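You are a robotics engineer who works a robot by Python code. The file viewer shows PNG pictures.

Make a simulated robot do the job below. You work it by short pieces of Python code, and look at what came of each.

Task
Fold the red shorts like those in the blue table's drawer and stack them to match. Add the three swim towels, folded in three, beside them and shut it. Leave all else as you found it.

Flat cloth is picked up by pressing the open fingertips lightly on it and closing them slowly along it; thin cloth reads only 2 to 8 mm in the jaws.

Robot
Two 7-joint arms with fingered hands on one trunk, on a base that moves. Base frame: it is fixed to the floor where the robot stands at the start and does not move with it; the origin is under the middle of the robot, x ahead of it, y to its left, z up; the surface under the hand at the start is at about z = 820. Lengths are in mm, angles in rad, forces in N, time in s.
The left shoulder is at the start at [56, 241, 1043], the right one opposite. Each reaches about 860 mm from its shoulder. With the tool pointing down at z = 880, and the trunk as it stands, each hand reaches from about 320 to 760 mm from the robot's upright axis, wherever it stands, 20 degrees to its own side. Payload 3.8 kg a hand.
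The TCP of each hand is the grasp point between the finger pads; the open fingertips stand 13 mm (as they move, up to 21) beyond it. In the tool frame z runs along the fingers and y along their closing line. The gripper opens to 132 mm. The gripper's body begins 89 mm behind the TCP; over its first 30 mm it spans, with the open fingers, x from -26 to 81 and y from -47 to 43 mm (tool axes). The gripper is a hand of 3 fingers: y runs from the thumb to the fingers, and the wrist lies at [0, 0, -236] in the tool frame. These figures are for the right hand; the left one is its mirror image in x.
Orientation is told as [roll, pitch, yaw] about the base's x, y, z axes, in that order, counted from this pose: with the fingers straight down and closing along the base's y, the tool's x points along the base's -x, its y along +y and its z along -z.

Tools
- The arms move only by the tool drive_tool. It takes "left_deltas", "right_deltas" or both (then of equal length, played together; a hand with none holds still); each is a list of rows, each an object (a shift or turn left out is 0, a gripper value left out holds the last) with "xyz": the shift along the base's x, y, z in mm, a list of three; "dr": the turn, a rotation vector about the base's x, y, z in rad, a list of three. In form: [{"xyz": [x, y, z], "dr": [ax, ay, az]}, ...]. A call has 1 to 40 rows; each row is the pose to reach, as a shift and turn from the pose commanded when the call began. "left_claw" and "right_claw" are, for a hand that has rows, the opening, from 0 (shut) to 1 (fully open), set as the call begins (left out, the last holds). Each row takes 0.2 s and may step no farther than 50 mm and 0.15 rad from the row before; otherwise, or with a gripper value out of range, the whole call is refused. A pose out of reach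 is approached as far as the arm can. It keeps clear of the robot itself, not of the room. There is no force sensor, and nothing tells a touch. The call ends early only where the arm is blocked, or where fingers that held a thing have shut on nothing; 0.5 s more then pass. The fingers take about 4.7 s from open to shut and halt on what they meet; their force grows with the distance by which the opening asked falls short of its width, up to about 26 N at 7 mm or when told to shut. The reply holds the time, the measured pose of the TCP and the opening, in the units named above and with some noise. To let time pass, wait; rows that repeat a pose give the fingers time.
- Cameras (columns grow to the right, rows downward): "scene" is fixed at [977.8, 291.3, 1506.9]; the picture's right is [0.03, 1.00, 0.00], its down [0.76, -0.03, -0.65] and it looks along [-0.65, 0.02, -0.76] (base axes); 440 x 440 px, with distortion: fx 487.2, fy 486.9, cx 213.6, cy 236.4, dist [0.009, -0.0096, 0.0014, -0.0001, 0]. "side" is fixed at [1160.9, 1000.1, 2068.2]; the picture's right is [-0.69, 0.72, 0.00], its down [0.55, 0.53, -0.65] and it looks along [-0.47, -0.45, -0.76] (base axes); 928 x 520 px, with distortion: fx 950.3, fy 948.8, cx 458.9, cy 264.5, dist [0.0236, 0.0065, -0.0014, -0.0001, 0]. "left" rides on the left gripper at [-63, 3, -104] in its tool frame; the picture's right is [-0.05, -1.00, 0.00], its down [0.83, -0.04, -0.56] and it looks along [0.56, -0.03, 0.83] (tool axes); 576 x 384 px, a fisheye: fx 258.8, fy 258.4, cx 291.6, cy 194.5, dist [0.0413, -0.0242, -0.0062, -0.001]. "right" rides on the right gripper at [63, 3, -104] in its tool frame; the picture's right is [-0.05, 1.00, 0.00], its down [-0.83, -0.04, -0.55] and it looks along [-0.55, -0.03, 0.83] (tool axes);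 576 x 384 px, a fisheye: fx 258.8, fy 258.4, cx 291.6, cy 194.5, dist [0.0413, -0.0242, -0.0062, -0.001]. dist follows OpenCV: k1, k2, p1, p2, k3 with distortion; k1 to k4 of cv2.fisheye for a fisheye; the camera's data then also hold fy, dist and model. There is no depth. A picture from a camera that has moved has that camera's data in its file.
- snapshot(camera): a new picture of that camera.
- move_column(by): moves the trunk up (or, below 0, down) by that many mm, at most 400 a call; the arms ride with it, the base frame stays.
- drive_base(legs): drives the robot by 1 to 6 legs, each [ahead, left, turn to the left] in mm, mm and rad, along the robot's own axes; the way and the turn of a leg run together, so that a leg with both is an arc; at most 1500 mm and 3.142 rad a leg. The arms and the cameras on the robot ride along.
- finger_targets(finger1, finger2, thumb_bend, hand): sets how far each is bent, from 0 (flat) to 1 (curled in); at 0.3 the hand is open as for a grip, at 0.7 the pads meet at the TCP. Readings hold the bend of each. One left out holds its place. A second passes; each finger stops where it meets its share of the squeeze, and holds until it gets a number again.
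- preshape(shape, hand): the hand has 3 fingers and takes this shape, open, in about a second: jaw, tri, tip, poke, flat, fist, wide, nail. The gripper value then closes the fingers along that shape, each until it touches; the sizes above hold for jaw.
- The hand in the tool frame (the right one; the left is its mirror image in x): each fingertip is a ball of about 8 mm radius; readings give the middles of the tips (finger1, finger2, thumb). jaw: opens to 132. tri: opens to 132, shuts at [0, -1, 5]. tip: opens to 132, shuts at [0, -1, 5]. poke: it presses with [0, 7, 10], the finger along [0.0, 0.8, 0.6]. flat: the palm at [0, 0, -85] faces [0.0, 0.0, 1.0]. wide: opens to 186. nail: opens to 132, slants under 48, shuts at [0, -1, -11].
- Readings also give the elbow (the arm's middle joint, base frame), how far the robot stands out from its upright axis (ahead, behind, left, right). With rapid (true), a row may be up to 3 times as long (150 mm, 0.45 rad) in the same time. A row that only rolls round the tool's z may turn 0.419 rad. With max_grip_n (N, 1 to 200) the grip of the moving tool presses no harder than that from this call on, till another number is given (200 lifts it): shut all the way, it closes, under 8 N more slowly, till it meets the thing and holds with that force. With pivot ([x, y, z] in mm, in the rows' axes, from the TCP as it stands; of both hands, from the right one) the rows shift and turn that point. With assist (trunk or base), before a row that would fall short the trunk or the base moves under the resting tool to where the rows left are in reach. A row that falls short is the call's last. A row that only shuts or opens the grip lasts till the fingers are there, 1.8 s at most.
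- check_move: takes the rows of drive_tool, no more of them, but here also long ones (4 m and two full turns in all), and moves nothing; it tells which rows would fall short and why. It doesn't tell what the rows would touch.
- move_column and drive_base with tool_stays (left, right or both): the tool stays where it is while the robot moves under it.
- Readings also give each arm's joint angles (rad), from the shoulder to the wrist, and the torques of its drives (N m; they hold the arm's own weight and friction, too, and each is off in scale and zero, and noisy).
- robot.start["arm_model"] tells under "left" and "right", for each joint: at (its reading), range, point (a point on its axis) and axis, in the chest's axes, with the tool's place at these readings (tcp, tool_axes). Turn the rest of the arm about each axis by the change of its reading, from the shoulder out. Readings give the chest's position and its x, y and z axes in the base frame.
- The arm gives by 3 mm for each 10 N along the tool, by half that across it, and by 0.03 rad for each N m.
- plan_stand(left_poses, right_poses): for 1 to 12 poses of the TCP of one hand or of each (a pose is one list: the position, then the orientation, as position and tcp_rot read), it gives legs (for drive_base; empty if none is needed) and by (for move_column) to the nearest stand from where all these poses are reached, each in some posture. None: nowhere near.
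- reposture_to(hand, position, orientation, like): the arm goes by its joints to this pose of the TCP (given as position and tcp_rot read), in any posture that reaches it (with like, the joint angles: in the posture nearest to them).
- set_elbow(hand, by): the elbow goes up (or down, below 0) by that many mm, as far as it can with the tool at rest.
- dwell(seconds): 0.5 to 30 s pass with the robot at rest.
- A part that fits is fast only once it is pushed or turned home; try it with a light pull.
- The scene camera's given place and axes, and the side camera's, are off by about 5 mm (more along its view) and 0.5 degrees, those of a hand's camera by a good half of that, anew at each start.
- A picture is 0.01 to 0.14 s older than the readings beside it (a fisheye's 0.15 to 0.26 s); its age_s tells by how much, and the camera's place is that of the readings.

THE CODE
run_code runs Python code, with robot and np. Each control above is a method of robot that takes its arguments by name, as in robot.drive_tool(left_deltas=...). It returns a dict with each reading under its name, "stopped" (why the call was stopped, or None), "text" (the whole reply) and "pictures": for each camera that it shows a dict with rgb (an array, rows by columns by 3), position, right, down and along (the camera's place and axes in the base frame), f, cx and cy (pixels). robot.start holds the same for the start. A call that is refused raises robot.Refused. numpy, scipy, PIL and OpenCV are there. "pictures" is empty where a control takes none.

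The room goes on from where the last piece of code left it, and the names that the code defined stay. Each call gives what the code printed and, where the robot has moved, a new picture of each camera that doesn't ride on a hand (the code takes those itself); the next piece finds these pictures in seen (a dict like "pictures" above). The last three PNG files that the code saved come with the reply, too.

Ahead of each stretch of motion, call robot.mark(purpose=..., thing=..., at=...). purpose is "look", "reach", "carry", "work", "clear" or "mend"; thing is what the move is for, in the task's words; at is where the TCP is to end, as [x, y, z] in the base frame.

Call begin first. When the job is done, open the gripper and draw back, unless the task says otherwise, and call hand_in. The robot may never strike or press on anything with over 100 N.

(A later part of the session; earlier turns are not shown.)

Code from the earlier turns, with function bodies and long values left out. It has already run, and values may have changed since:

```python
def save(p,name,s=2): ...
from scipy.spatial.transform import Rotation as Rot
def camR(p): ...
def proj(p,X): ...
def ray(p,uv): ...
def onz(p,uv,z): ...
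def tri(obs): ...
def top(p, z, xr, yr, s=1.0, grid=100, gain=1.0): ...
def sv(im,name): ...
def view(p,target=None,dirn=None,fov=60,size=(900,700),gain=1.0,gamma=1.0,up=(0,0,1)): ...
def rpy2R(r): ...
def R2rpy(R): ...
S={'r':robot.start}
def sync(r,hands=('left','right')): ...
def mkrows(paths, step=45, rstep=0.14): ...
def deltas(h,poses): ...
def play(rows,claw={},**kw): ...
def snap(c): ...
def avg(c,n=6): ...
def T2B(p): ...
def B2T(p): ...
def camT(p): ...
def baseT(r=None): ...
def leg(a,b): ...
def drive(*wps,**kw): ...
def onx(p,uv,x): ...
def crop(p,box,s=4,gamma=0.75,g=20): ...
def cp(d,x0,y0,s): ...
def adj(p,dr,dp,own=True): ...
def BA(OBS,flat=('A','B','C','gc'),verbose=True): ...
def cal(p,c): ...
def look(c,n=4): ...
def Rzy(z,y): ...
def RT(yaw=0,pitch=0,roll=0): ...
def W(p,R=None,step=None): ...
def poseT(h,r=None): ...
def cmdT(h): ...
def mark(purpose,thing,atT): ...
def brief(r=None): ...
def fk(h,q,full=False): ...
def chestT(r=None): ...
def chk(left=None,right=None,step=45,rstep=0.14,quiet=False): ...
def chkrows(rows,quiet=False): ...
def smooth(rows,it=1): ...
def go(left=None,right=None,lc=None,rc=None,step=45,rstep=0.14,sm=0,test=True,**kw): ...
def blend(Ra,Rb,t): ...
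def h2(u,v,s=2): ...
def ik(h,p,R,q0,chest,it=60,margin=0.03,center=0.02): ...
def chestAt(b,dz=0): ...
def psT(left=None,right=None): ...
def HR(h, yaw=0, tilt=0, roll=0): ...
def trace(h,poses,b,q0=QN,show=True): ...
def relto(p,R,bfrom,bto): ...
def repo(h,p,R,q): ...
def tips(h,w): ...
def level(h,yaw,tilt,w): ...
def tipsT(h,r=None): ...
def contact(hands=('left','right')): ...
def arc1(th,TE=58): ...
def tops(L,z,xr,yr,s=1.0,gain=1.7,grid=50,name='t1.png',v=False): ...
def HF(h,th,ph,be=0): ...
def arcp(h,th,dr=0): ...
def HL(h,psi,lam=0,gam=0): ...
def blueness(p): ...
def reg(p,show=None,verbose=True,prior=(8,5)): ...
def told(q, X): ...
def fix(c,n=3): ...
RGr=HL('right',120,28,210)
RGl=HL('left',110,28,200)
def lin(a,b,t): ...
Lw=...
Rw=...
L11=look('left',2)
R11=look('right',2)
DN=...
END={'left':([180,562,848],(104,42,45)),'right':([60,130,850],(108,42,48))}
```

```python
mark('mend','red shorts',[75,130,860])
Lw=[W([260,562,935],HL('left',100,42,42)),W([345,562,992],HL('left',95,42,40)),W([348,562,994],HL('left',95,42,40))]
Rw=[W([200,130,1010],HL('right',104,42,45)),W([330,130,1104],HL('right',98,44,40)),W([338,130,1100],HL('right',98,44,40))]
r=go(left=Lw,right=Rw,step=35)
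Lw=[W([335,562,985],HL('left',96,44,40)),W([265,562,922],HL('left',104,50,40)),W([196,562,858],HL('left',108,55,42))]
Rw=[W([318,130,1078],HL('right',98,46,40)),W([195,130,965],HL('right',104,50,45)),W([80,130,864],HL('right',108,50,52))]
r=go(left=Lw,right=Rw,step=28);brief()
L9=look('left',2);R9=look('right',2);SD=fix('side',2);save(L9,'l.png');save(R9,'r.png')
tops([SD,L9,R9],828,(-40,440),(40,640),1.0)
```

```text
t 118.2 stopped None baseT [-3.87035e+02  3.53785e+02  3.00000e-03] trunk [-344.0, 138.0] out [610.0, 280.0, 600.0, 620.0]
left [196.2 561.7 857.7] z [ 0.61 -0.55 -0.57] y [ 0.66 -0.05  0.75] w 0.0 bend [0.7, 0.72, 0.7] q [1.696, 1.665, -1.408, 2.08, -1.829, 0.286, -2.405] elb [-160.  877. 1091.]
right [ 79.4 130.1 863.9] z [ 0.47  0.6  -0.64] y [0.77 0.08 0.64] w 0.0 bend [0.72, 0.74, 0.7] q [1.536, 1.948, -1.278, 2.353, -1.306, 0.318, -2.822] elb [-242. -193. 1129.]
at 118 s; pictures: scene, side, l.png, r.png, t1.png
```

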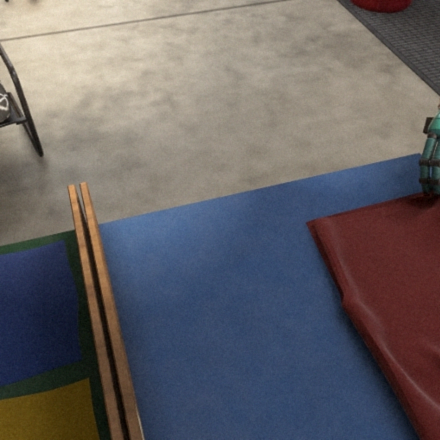

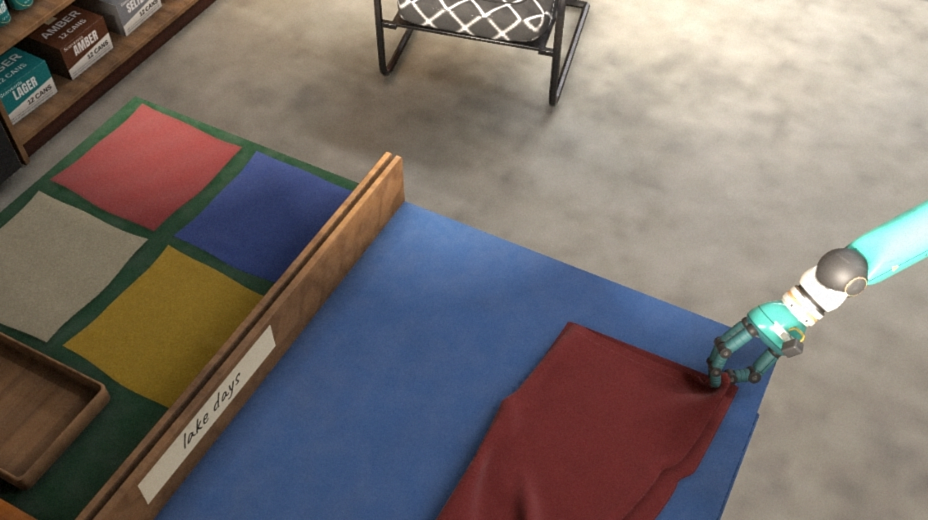

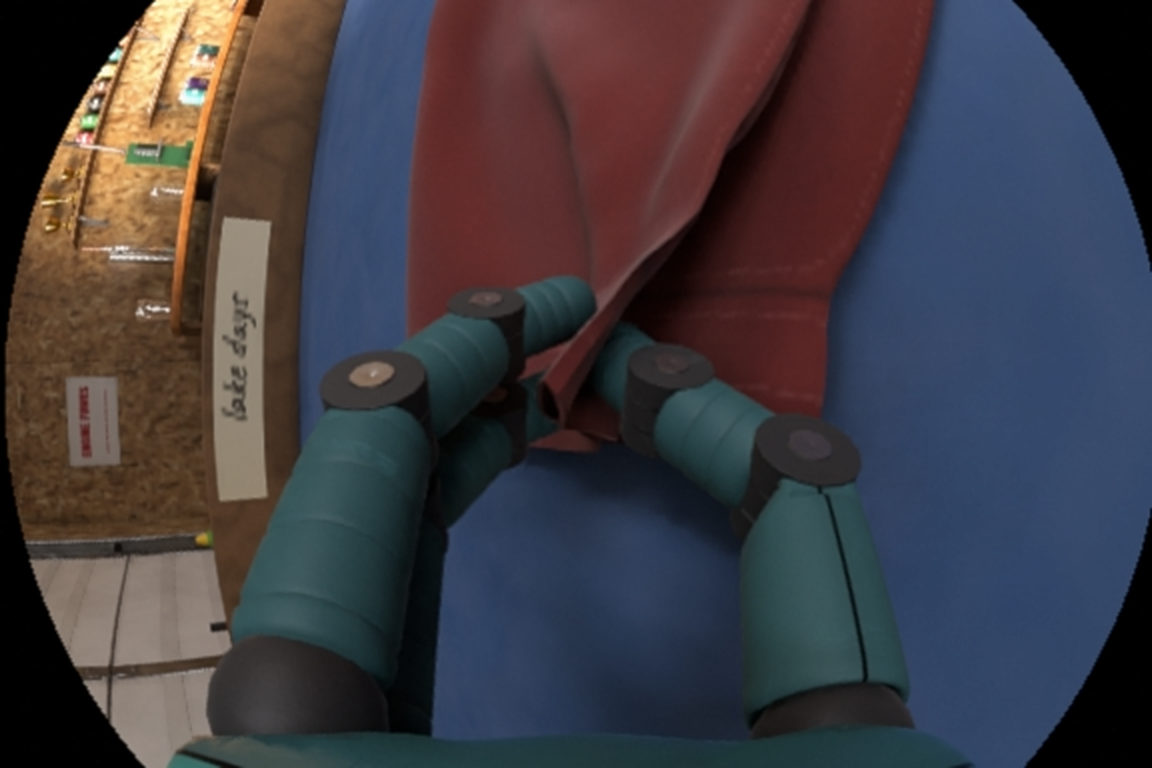

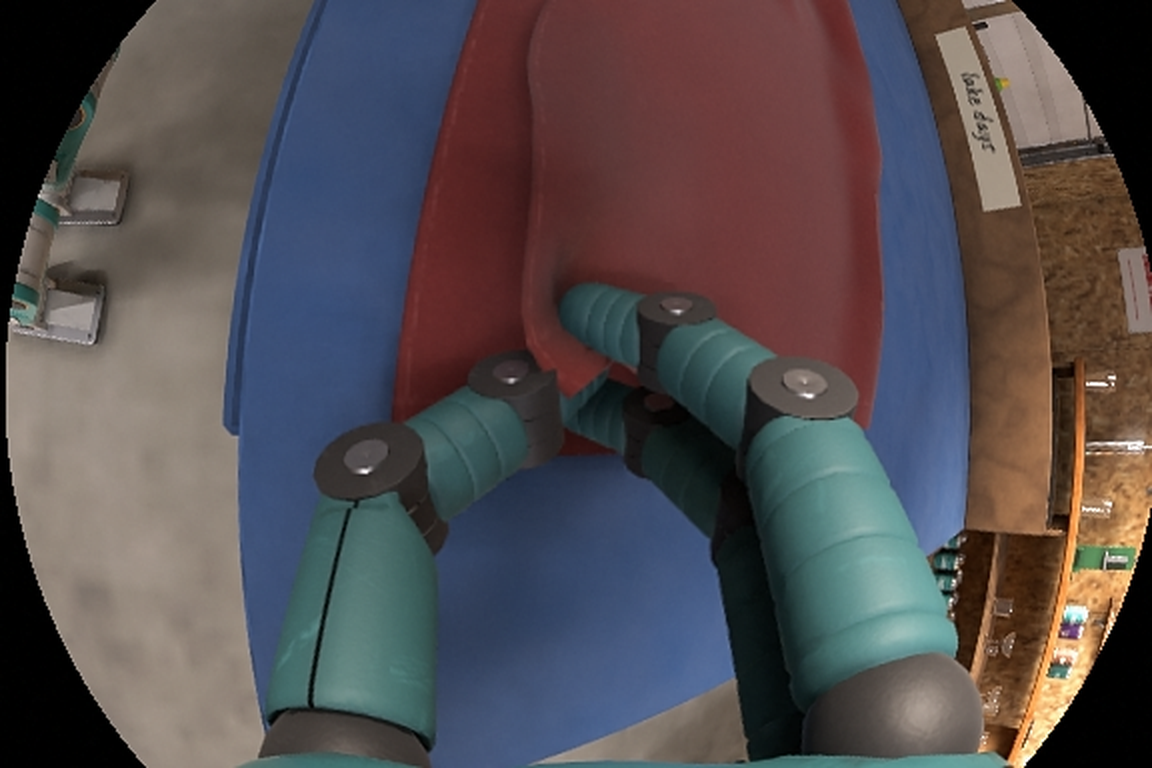

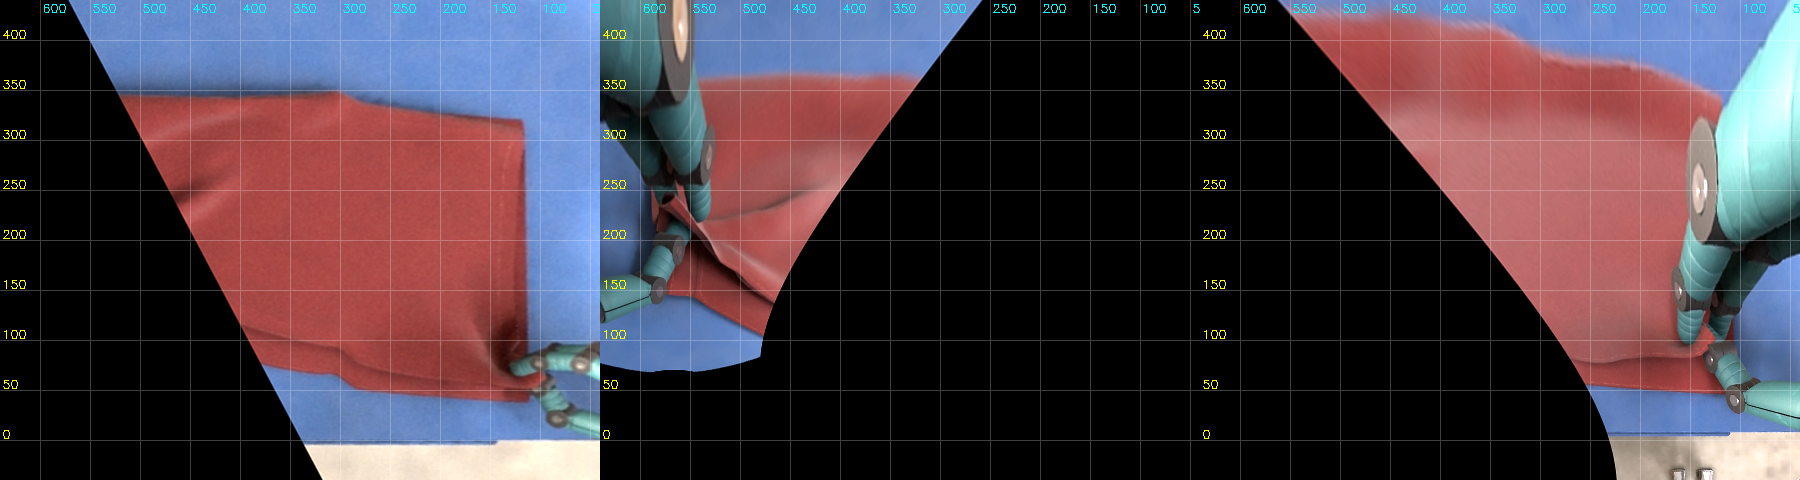

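```python
brief()
Rl=HL('left',108,52,42);Rr=HL('right',106,47,54)
mark('work','red shorts',[68,130,852])
r=go(left=[W([178,563,851],Rl,12)],right=[W([68,129,852],Rr,12)])
mark('clear','red shorts',[50,80,930])
play({'left':[W([178,563,852],Rl)]*4,'right':[W([68,129,853],Rr)]*4},{'left':0.2,'right':0.2})
r=go(left=[W([152,592,872],Rl,15),W([170,620,1030],HL('left',30,30,10))],right=[W([50,98,874],HL('right',104,42,58),15),W([150,90,1040],HL('right',40,30,10))],sm=1);brief()
L9=reg(look('left',3));R9=reg(look('right',3));SD=fix('side',2);save(L9,'l.png');save(R9,'r.png')
tops([SD,L9,R9],828,(-40,440),(40,640),1.0)
```

```text
t 118.2 stopped None baseT [-3.87035e+02  3.53785e+02  3.00000e-03] trunk [-344.0, 138.0] out [610.0, 280.0, 600.0, 620.0]
left [196.2 561.7 857.7] z [ 0.61 -0.55 -0.57] y [ 0.66 -0.05  0.75] w 0.0 bend [0.7, 0.72, 0.7] q [1.696, 1.665, -1.408, 2.08, -1.829, 0.286, -2.405] elb [-160.  877. 1091.]
right [ 79.4 130.1 863.9] z [ 0.47  0.6  -0.64] y [0.77 0.08 0.64] w 0.0 bend [0.72, 0.74, 0.7] q [1.536, 1.948, -1.278, 2.353, -1.306, 0.318, -2.822] elb [-242. -193. 1129.]
t 123.5 stopped None baseT [-3.87035e+02  3.53785e+02  3.00000e-03] trunk [-344.0, 138.0] out [590.0, 280.0, 570.0, 570.0]
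left [ 170.3  619.6 1029.9] z [ 0.49 -0.09 -0.87] y [0.46 0.87 0.17] w 27.3 bend [0.62, 0.62, 0.62] q [2.189, 1.599, -1.178, 1.95, -1.503, 1.431, -1.194] elb [-139.  851. 1150.]
right [ 149.1   90.4 1039.9] z [ 0.49  0.09 -0.87] y [ 0.57 -0.78  0.25] w 27.0 bend [0.62, 0.62, 0.61] q [2.053, 1.585, -0.949, 2.009, -1.51, 1.532, -1.306] elb [-136. -153. 1138.]
reg n 99 rms 0.04 rot [-3.9 12.5 -3.9] shift [-4.7  9.3  0.4]
reg n 90 rms 0.07 rot [ 11.1 -18.3 -10.9] shift [ 1.6  3.7 -1.8]
at 123 s; pictures: scene, side, l.png, r.png, t1.png
```

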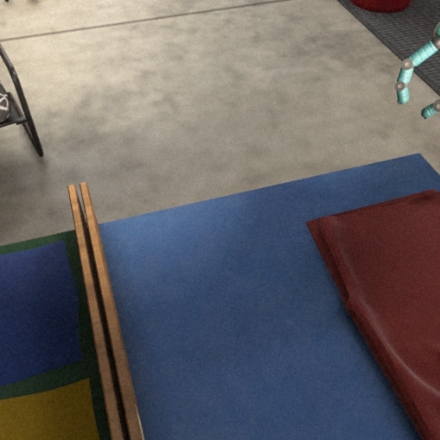

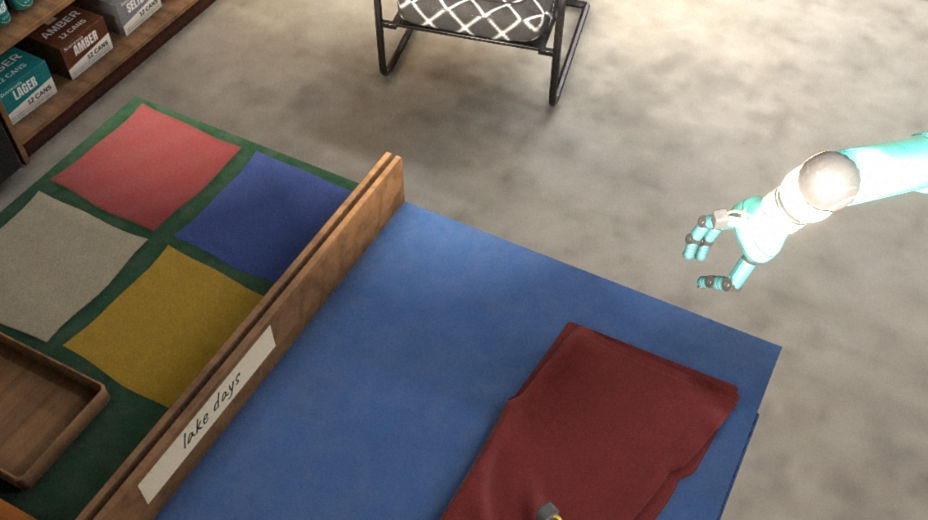

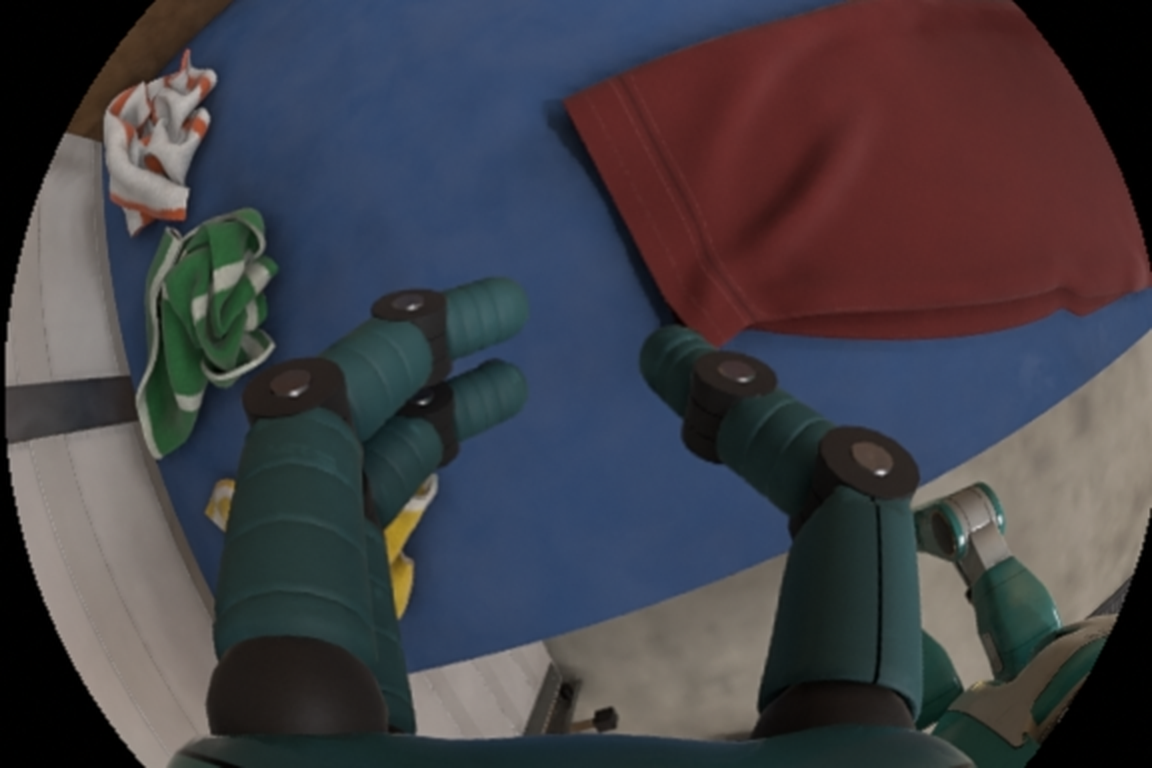

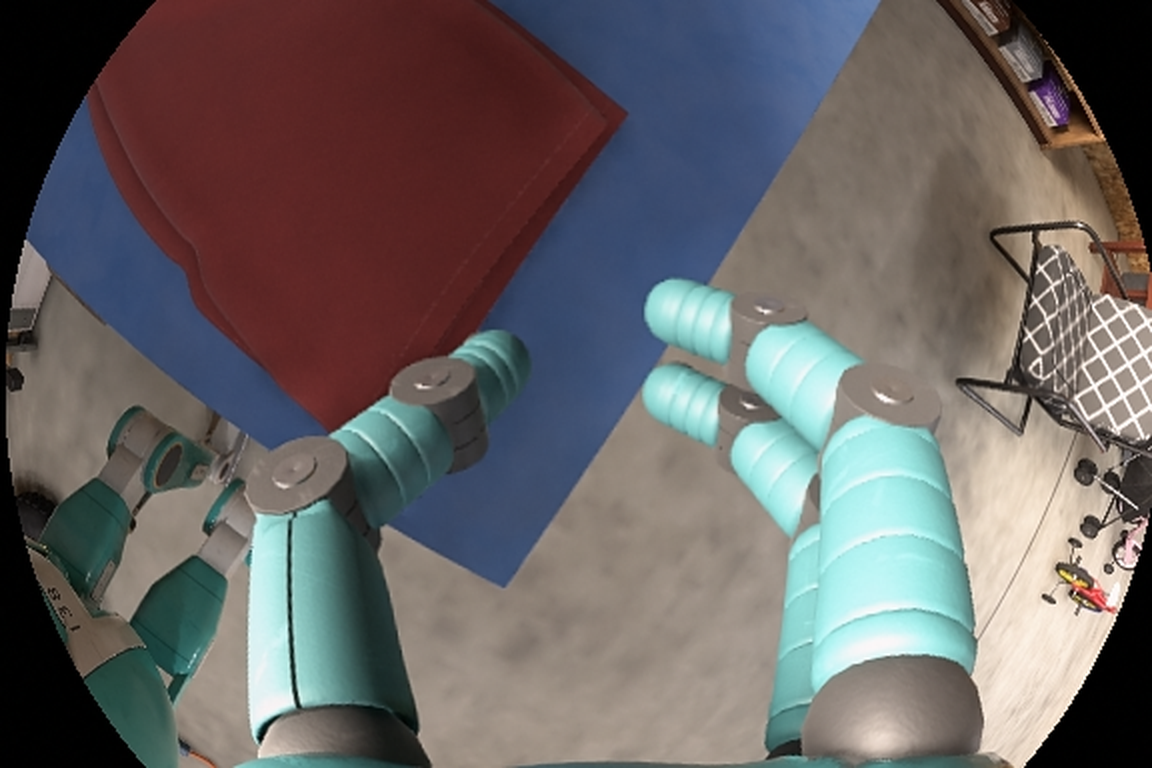

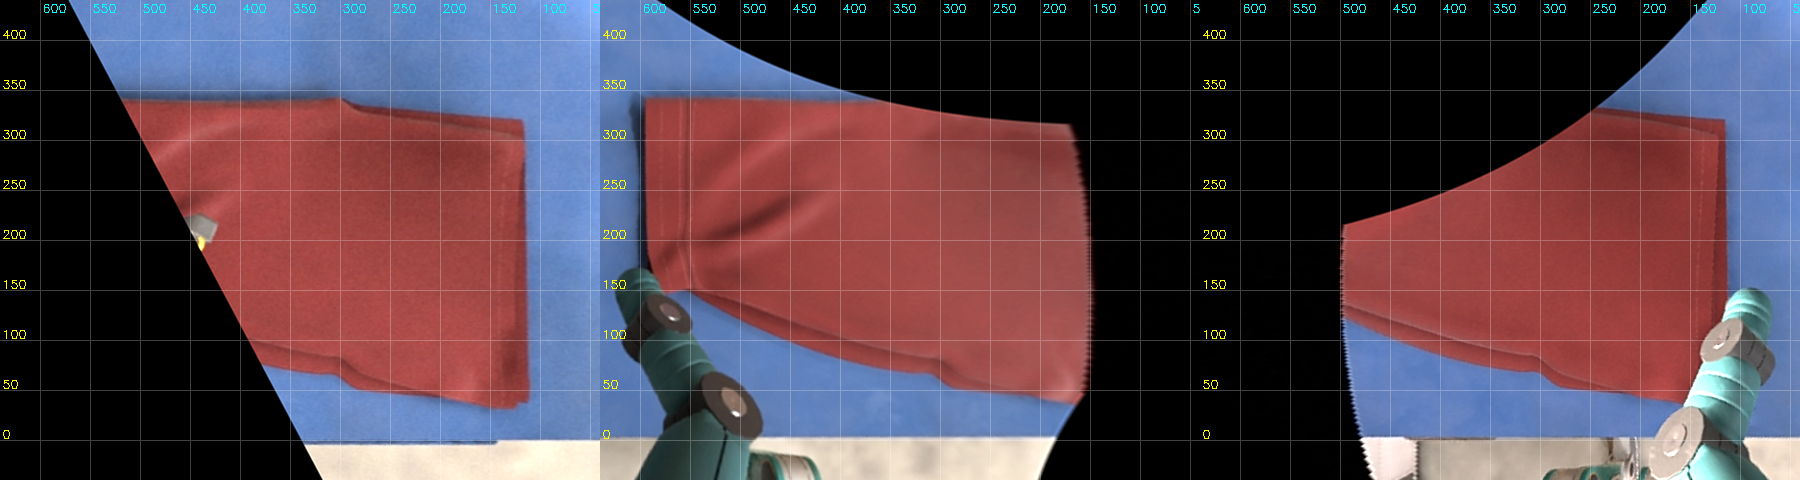

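```python
def rollto(h,R,w,dz):
    # turn about tool x so that the finger tips stand dz higher than the thumb tip
    f=lambda a:(lambda z:min(z[:2])-z[2]-dz)((tips(h,w)@(R@Rot.from_euler('x',a).as_matrix()).T)[:,2])
    from scipy.optimize import brentq
    R2=R@Rot.from_euler('x',brentq(f,-0.8,0.8)).as_matrix();return R2,(tips(h,w)@R2.T)[:,2]-8
RL2,dl=rollto('left',HR('left'),42,-3);RR2,dr_=rollto('right',HR('right'),42,3);print(dl,dr_)
B4=(-250,500,0)
trace('left',[([320,573,880],RL2),([320,555,836],RL2),([320,500,1015],RL2)],B4)
trace('right',[([174,573,880],RR2),([174,555,836],RR2),([174,500,1015],RR2)],B4)
B5=(-250,200,0)
trace('left',[([320,200,1015],HL('left',0,5,-90)),([320,85,852],HL('left',0,22,-90))],B5)
trace('right',[([174,200,1015],HL('right',0,5,90)),([174,85,852],HL('right',0,30,90))],B5)
mark('reach','red shorts',[320,573,885])
r=drive(B4)
r=go(left=[W([320,600,950],blend(cmdT('left')[1],RL2,0.8)),W([320,573,885],RL2)],right=[W([190,520,960],blend(cmdT('right')[1],RR2,0.8)),W([174,573,885],RR2)],lc=0.32,rc=0.32,sm=1);brief()
L12=look('left',3);R12=look('right',3);save(L12,'l.png');save(R12,'r.png')
tops([L12,R12],828,(100,400),(450,700),2.5,grid=20)
```

```text
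[-13.96282921 -13.96282921 -10.96282921] [-11.05822297 -11.05822297 -14.05822297]
   left [320 573 880] [ 2.11  0.86 -1.29  1.47 -1.43  1.61 -0.49] 0.0 0.0
   left [320 555 836] [ 2.08  0.81 -1.36  1.46 -1.46  1.52 -0.46] 0.0 0.0
   left [ 320  500 1015] [ 2.43  0.64 -1.33  1.1  -1.25  1.78 -0.54] 0.0 0.0
   right [174 573 880] [ 2.25  0.52 -1.32  1.66 -1.38  1.64  0.07] 0.0 0.0
   right [174 555 836] [ 2.21  0.56 -1.41  1.74 -1.42  1.55  0.08] 0.0 0.0
   right [ 174  500 1015] [ 2.49  0.77 -1.28  1.7  -1.1   1.77 -0.05] 0.0 0.0
   left [ 320  200 1015] [ 2.44  0.55 -1.34  1.01 -1.32  1.88 -0.55] 0.1 0.001
   left [320  85 852] [ 2.33 -0.14 -1.61  0.22 -1.45  1.82 -0.73] 15.1 0.05
   right [ 174  200 1015] [ 2.37  0.85 -1.14  1.78 -1.14  1.71 -0.03] 0.0 0.0
   right [174  85 852] [ 1.57  1.42 -0.9   2.23 -1.31  1.13 -0.42] 0.0 0.0
legs [[137.2, 146.0, -0.0028]]
stopped None baseT [-2.45974e+02  4.96438e+02 -2.00000e-03]
t 128.3 stopped None baseT [-245.576  496.742   -0.   ] trunk [-344.0, 138.0] out [660.0, 280.0, 400.0, 300.0]
left [320.8 573.9 884.7] z [ 0.   -0.03 -1.  ] y [-0.    1.   -0.03] w 42.7 bend [0.57, 0.57, 0.57] q [2.133, 0.874, -1.342, 1.457, -1.396, 1.583, -0.506] elb [ 151.  827. 1104.]
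right [174.9 574.  884.5] z [-0.   -0.07 -1.  ] y [ 0.   -1.    0.07] w 42.1 bend [0.57, 0.57, 0.57] q [2.234, 0.492, -1.304, 1.627, -1.393, 1.66, 0.052] elb [ 162.  291. 1109.]
at 128 s; pictures: scene, side, l.png, r.png, t1.png
```

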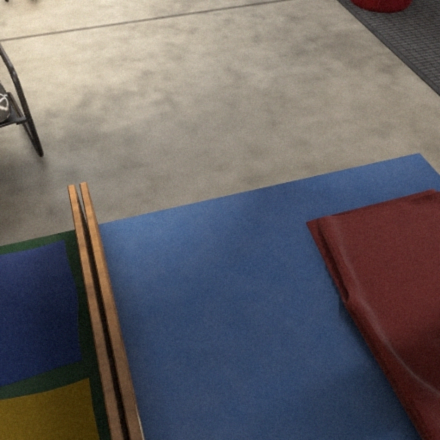

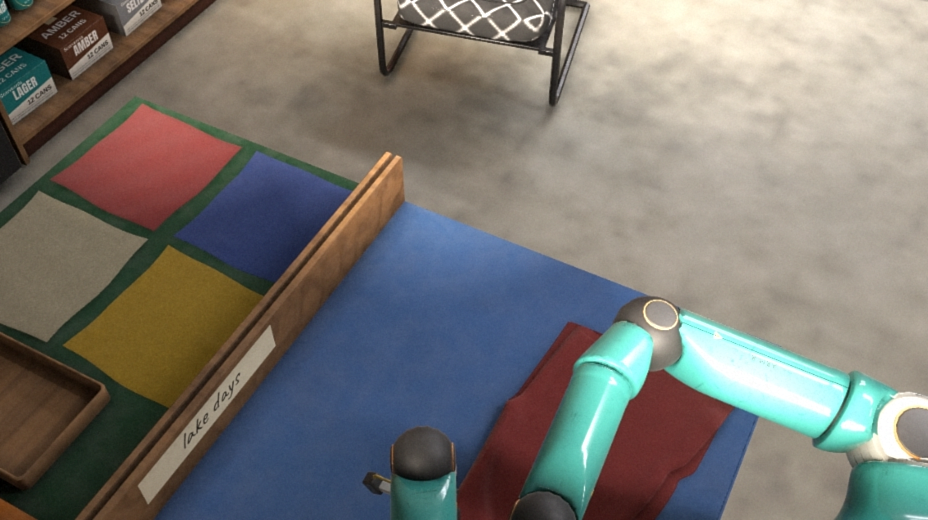

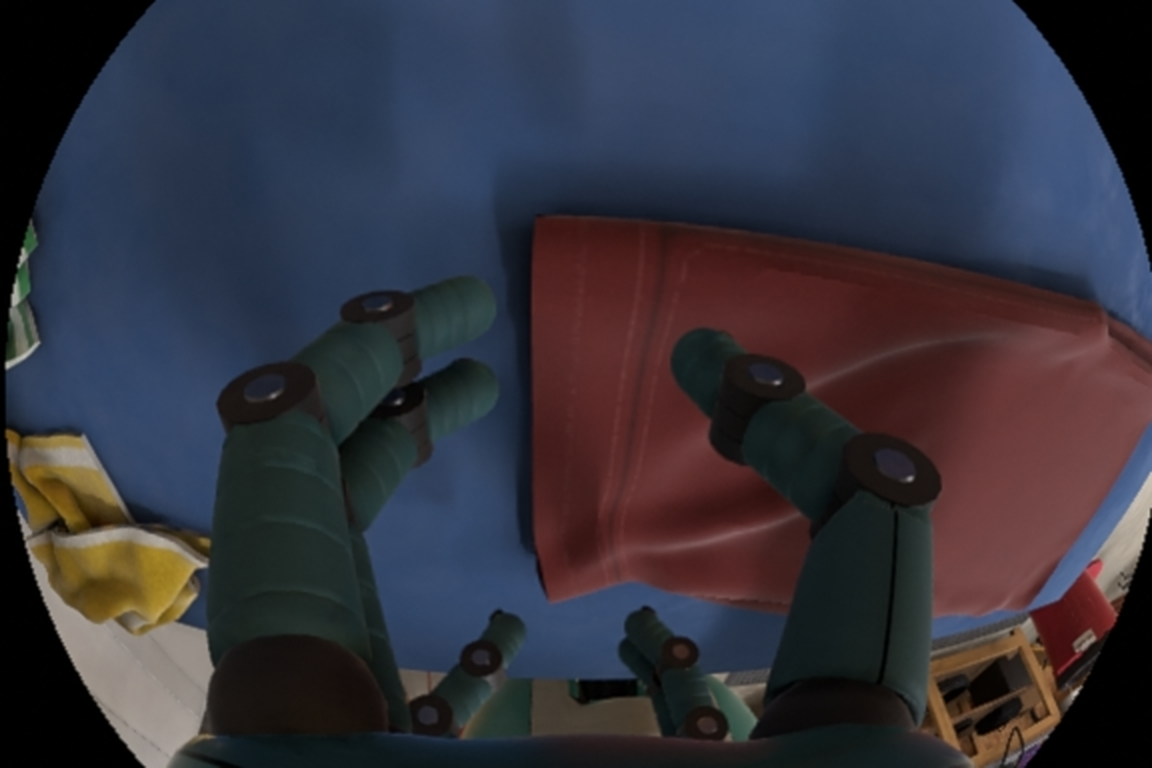

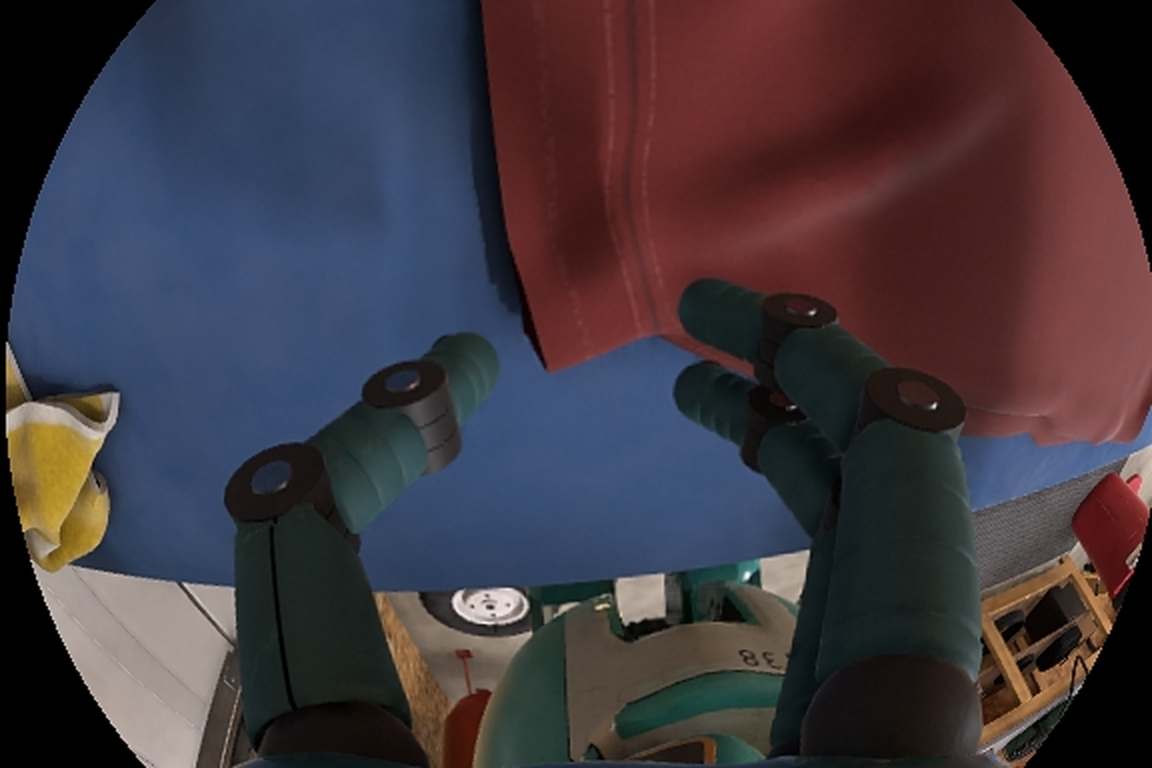

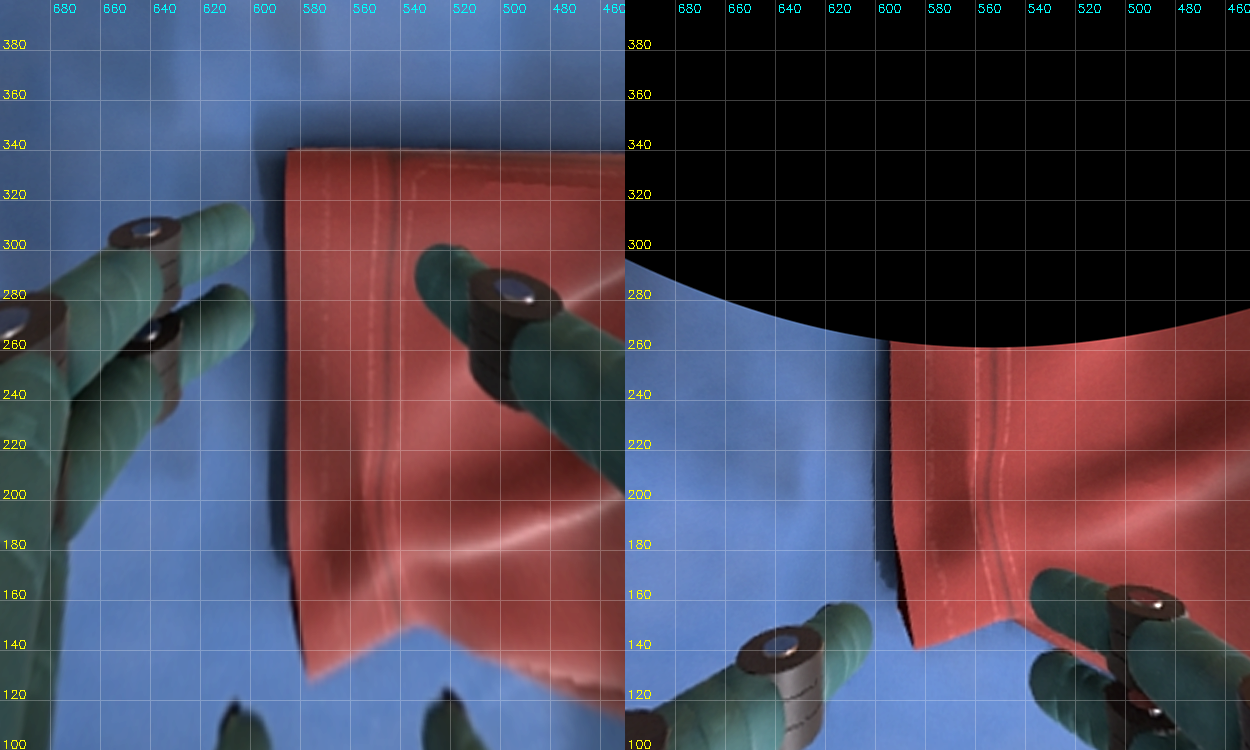

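```python
def touch(T,want=2.0,maxdown=9):
    # T: {hand:[p,R]}; lower till each arm gives a little
    for k in range(4):
        mv={}
        for h,(p,R) in T.items():
            e=poseT(h)[0][2]-cmdT(h)[0][2]
            if e<1.0: T[h][0][2]-=3;mv[h]=[W(T[h][0],R)]
            elif e>want+2.5: T[h][0][2]+=e-want;mv[h]=[W(T[h][0],R)]
        if not mv:break
        go(**mv,test=False)
    print({h:(T[h][0].round(1),round(poseT(h)[0][2]-cmdT(h)[0][2],1)) for h in T})
TT={'left':[np.array([318.,567,830]),RL2],'right':[np.array([178.,571,834]),RR2]}
mark('reach','red shorts',TT['left'][0])
r=go(**{h:[W(p+[0,0,10],R,22),W(p,R,6)] for h,(p,R) in TT.items()});contact()
touch(TT);contact()
L13=look('left',2);R13=look('right',2)
sv(np.hstack([crop(L13,(170,70,420,280),3,gamma=0.6),crop(R13,(170,70,420,280),3,gamma=0.6)]),'v1.png')
```

```text
left err [ 0.  -0.   0.6] rot [-0.001 -0.     0.002] tipz [815.8 816.3 819.7] tips [[-12.7, 29.5, 5.8], [11.7, 28.6, 5.3], [0.2, -29.8, 3.9]] w 42.7 tau [14.74, 3.39, 5.92, -0.51, -0.12, -0.08, 0.0]
right err [0.7 1.5 5.1] rot [0.006 0.    0.002] tipz [828.1 827.5 825.1] tips [[12.1, 30.5, 4.9], [-11.9, 30.0, 5.5], [0.1, -29.6, 4.1]] w 43.0 tau [8.87, 2.86, 3.64, -0.18, -0.09, -0.22, -0.02]
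{'left': (array([318., 567., 827.]), np.float64(2.7)), 'right': (array([178. , 571. , 837.1]), np.float64(2.5))}
left err [-0.1 -0.3  2.7] rot [-0.005 -0.002  0.002] tipz [814.8 815.2 819. ] tips [[-12.7, 29.5, 5.8], [11.7, 28.6, 5.3], [0.2, -29.8, 3.9]] w 42.9 tau [13.02, 4.0, 4.77, 0.06, -0.19, 0.04, 0.02]
right err [0.7 1.5 2.5] rot [0.004 0.    0.   ] tipz [828.6 828.5 825.6] tips [[11.2, 28.3, 4.8], [-12.1, 29.2, 5.0], [0.1, -29.6, 4.1]] w 41.7 tau [9.79, 2.31, 5.21, -0.01, -0.07, -0.44, -0.06]
at 130 s; pictures: scene, side, v1.png
```

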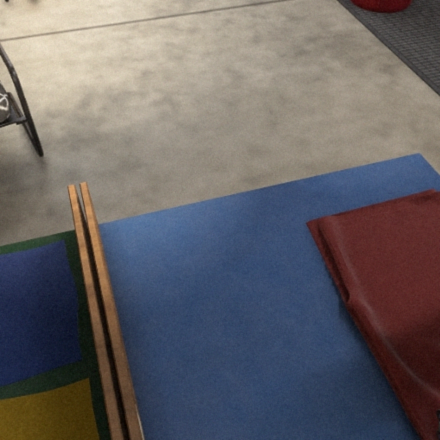

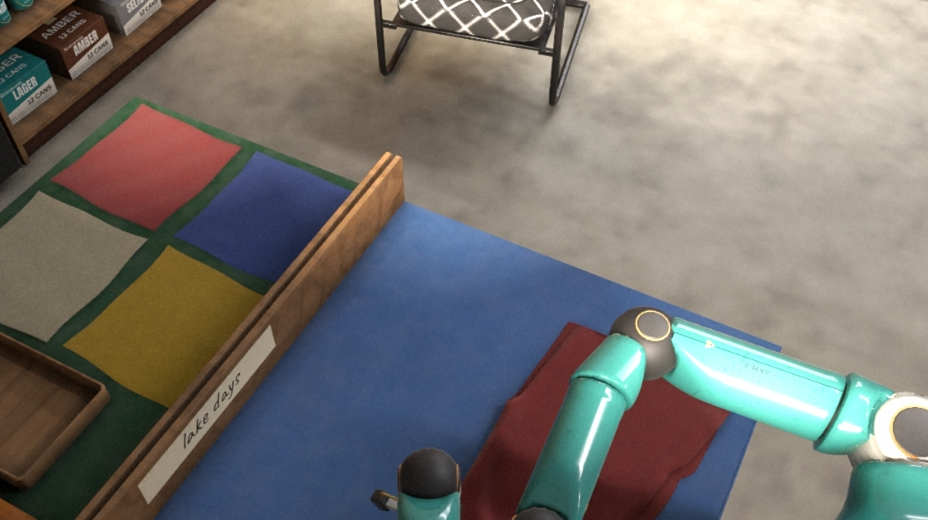

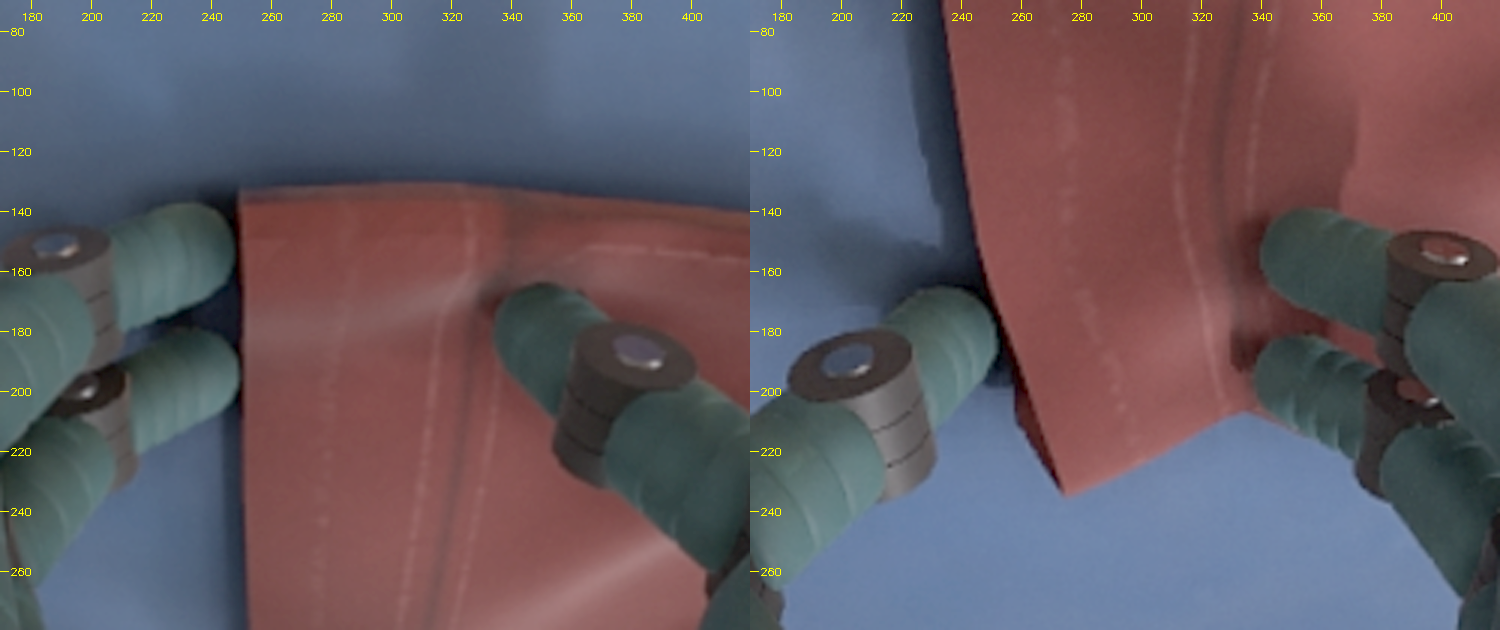

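```python
rows={h:[W(lin(p,p+[0,-18,0.5],i/7.5),R) for i in range(1,11)] for h,(p,R) in TT.items()}
r=play(rows,{'left':0,'right':0});contact()
mark('work','red shorts',[318,535,885])
r=go(left=[W([318,547,840],RL2,7),W([318,535,880],RL2,15)],right=[W([178,551,850],RR2,7),W([178,539,890],RR2,15)]);contact()
L13=look('left',2);R13=look('right',2);save(L13,'l.png');save(R13,'r.png')
```

```text
left err [0.  0.8 2.8] rot [-0.001 -0.002  0.002] tipz [817.2 817.5 819.8] tips [[-11.3, 6.2, 4.9], [12.4, 6.7, 4.5], [0.5, -13.2, 3.0]] w 4.7 tau [13.5, 2.61, 4.65, -0.2, -0.37, -0.6, 0.08]
right err [1.4 1.1 3.4] rot [0.001 0.    0.   ] tipz [828.8 828.2 828.2] tips [[11.5, 9.8, 4.9], [-11.4, 9.0, 5.4], [-0.1, -10.2, 4.1]] w 2.5 tau [9.27, 1.67, 5.03, 0.0, 0.31, -0.34, -0.04]
left err [-0.1  0.1  0. ] rot [0.001 0.    0.002] tipz [867.  867.9 870.9] tips [[-11.8, 4.8, 4.8], [11.9, 5.6, 3.9], [-0.2, -11.6, 1.5]] w 4.7 tau [16.18, 4.25, 6.71, -0.92, -0.38, -0.23, 0.03]
right err [ 1.2  0.8 -0.5] rot [0.002 0.002 0.002] tipz [877.4 877.6 878.3] tips [[12.3, 9.3, 4.7], [-11.9, 7.8, 4.5], [0.3, -9.3, 2.6]] w 3.1 tau [11.23, 3.06, 8.7, -0.34, 0.28, 0.0, 0.01]
at 135 s; pictures: scene, side, l.png, r.png
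```

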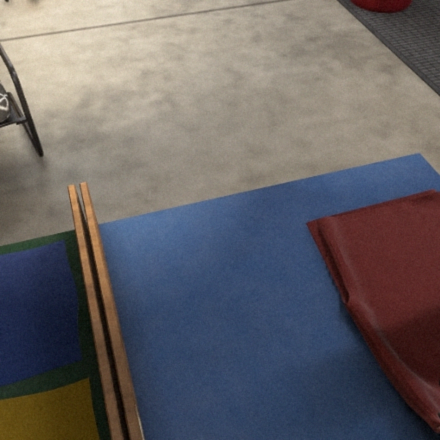

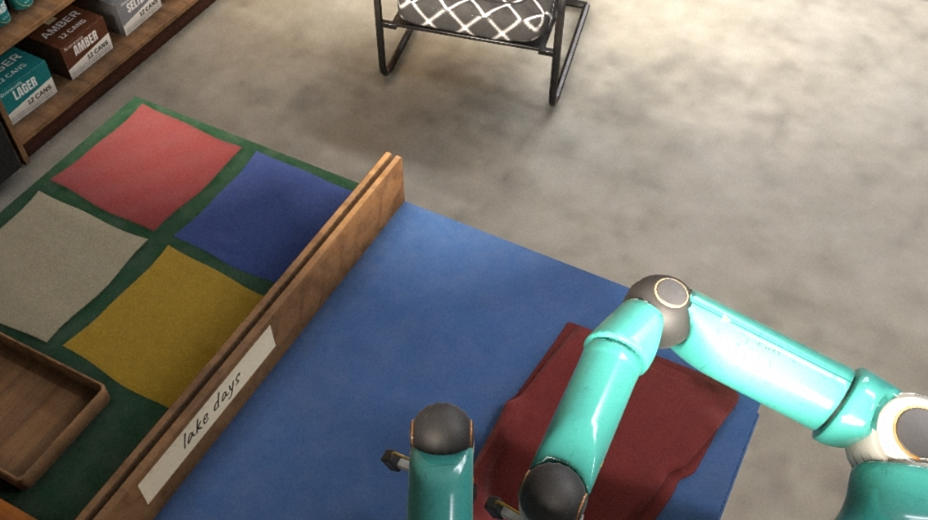

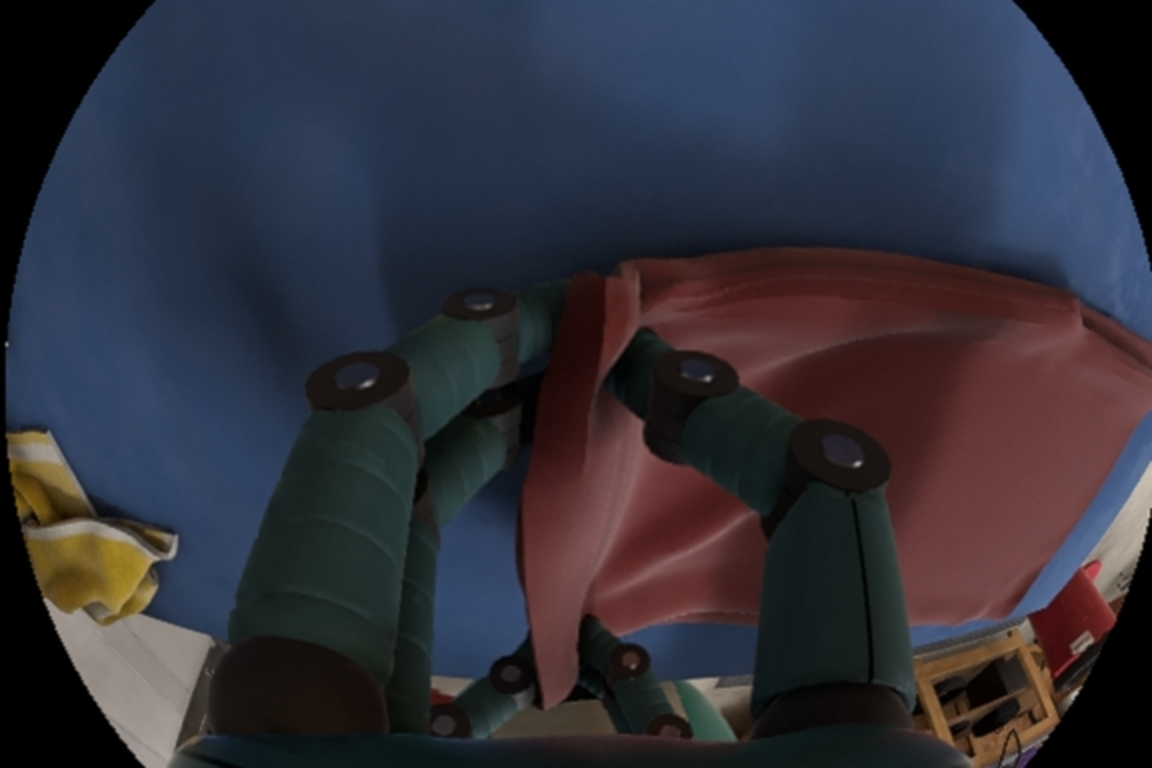

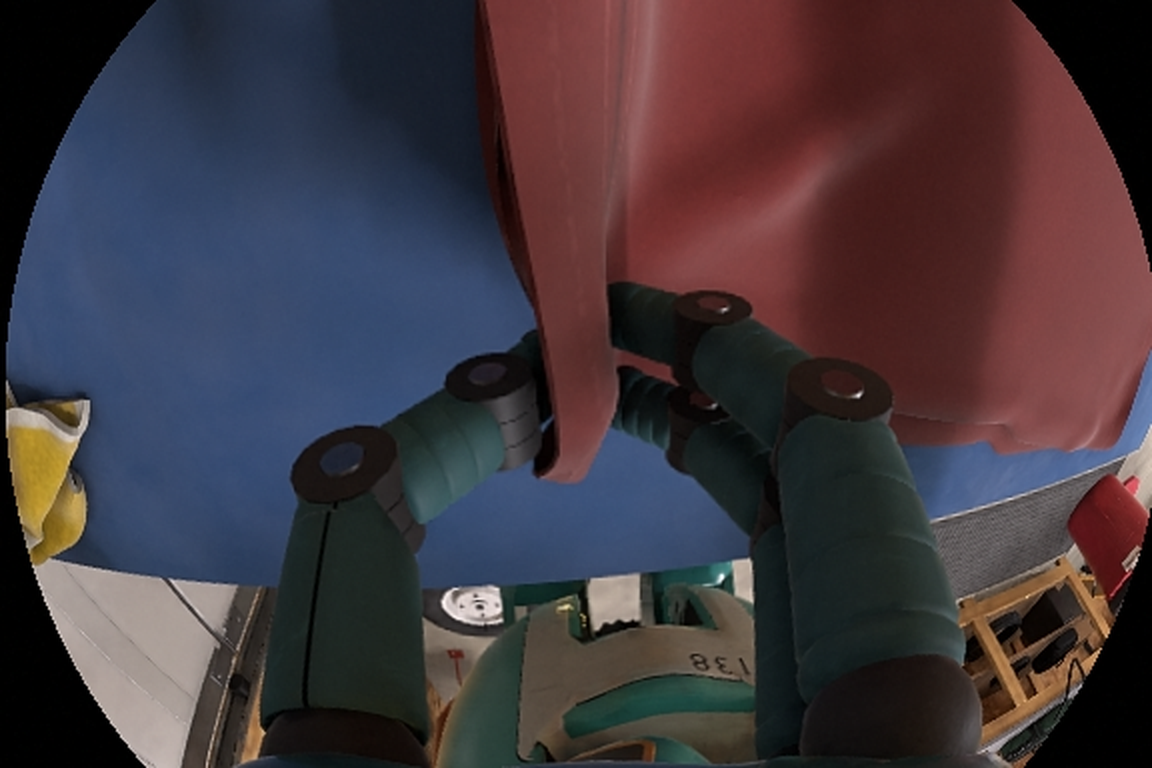

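```python
mark('work','red shorts',[318,86,850])
r=go(left=[W([318,515,935],HR('left',0,4)),W([318,486,980],HR('left',0,6))],right=[W([178,519,945],HR('right',0,4)),W([178,490,990],HR('right',0,6))],step=35)
b=baseT();r=drive((b[0],b[1]-335,b[2]))
pl=poseT('left')[0];pr=poseT('right')[0];print(pl,pr)
Rl=HL('left',0,16,-65);Rr=HL('right',0,24,80)
r=go(left=[W([318,112,925],blend(cmdT('left')[1],Rl,0.6)),W([318,92,866],Rl)],right=[W([178,116,935],blend(cmdT('right')[1],Rr,0.6)),W([178,96,876],Rr)],step=25);brief()
L13=look('left',2);R13=look('right',2);SD=fix('side',2);SC=fix('scene',2);save(L13,'l.png');save(R13,'r.png')
tops([SD,SC],835,(-40,440),(-20,440),1.6)
```

```text
legs [[0.1, -335.0, 0.0]]
stopped None baseT [-2.50135e+02  1.60845e+02 -1.00000e-03]
[317.32809243 152.69425231 979.5       ] [177.87228902 157.30064971 989.1       ]
t 141.8 stopped None baseT [-2.50120e+02  1.60529e+02 -1.00000e-03] trunk [-344.0, 138.0] out [640.0, 280.0, 310.0, 510.0]
left [317.3  91.6 865.3] z [ 0.11  0.25 -0.96] y [-0.01  0.97  0.25] w 4.6 bend [0.71, 0.71, 0.67] q [2.292, 0.274, -1.496, 0.97, -1.527, 1.703, -0.407] elb [ 149.  295. 1103.]
right [178.5  94.9 876.3] z [ 0.07  0.4  -0.91] y [ 0.01 -0.92 -0.4 ] w 3.4 bend [0.7, 0.7, 0.69] q [1.822, 1.236, -1.049, 2.22, -1.459, 1.237, -0.155] elb [  86. -288. 1063.]
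at 142 s; pictures: scene, side, l.png, r.png, t1.png
```

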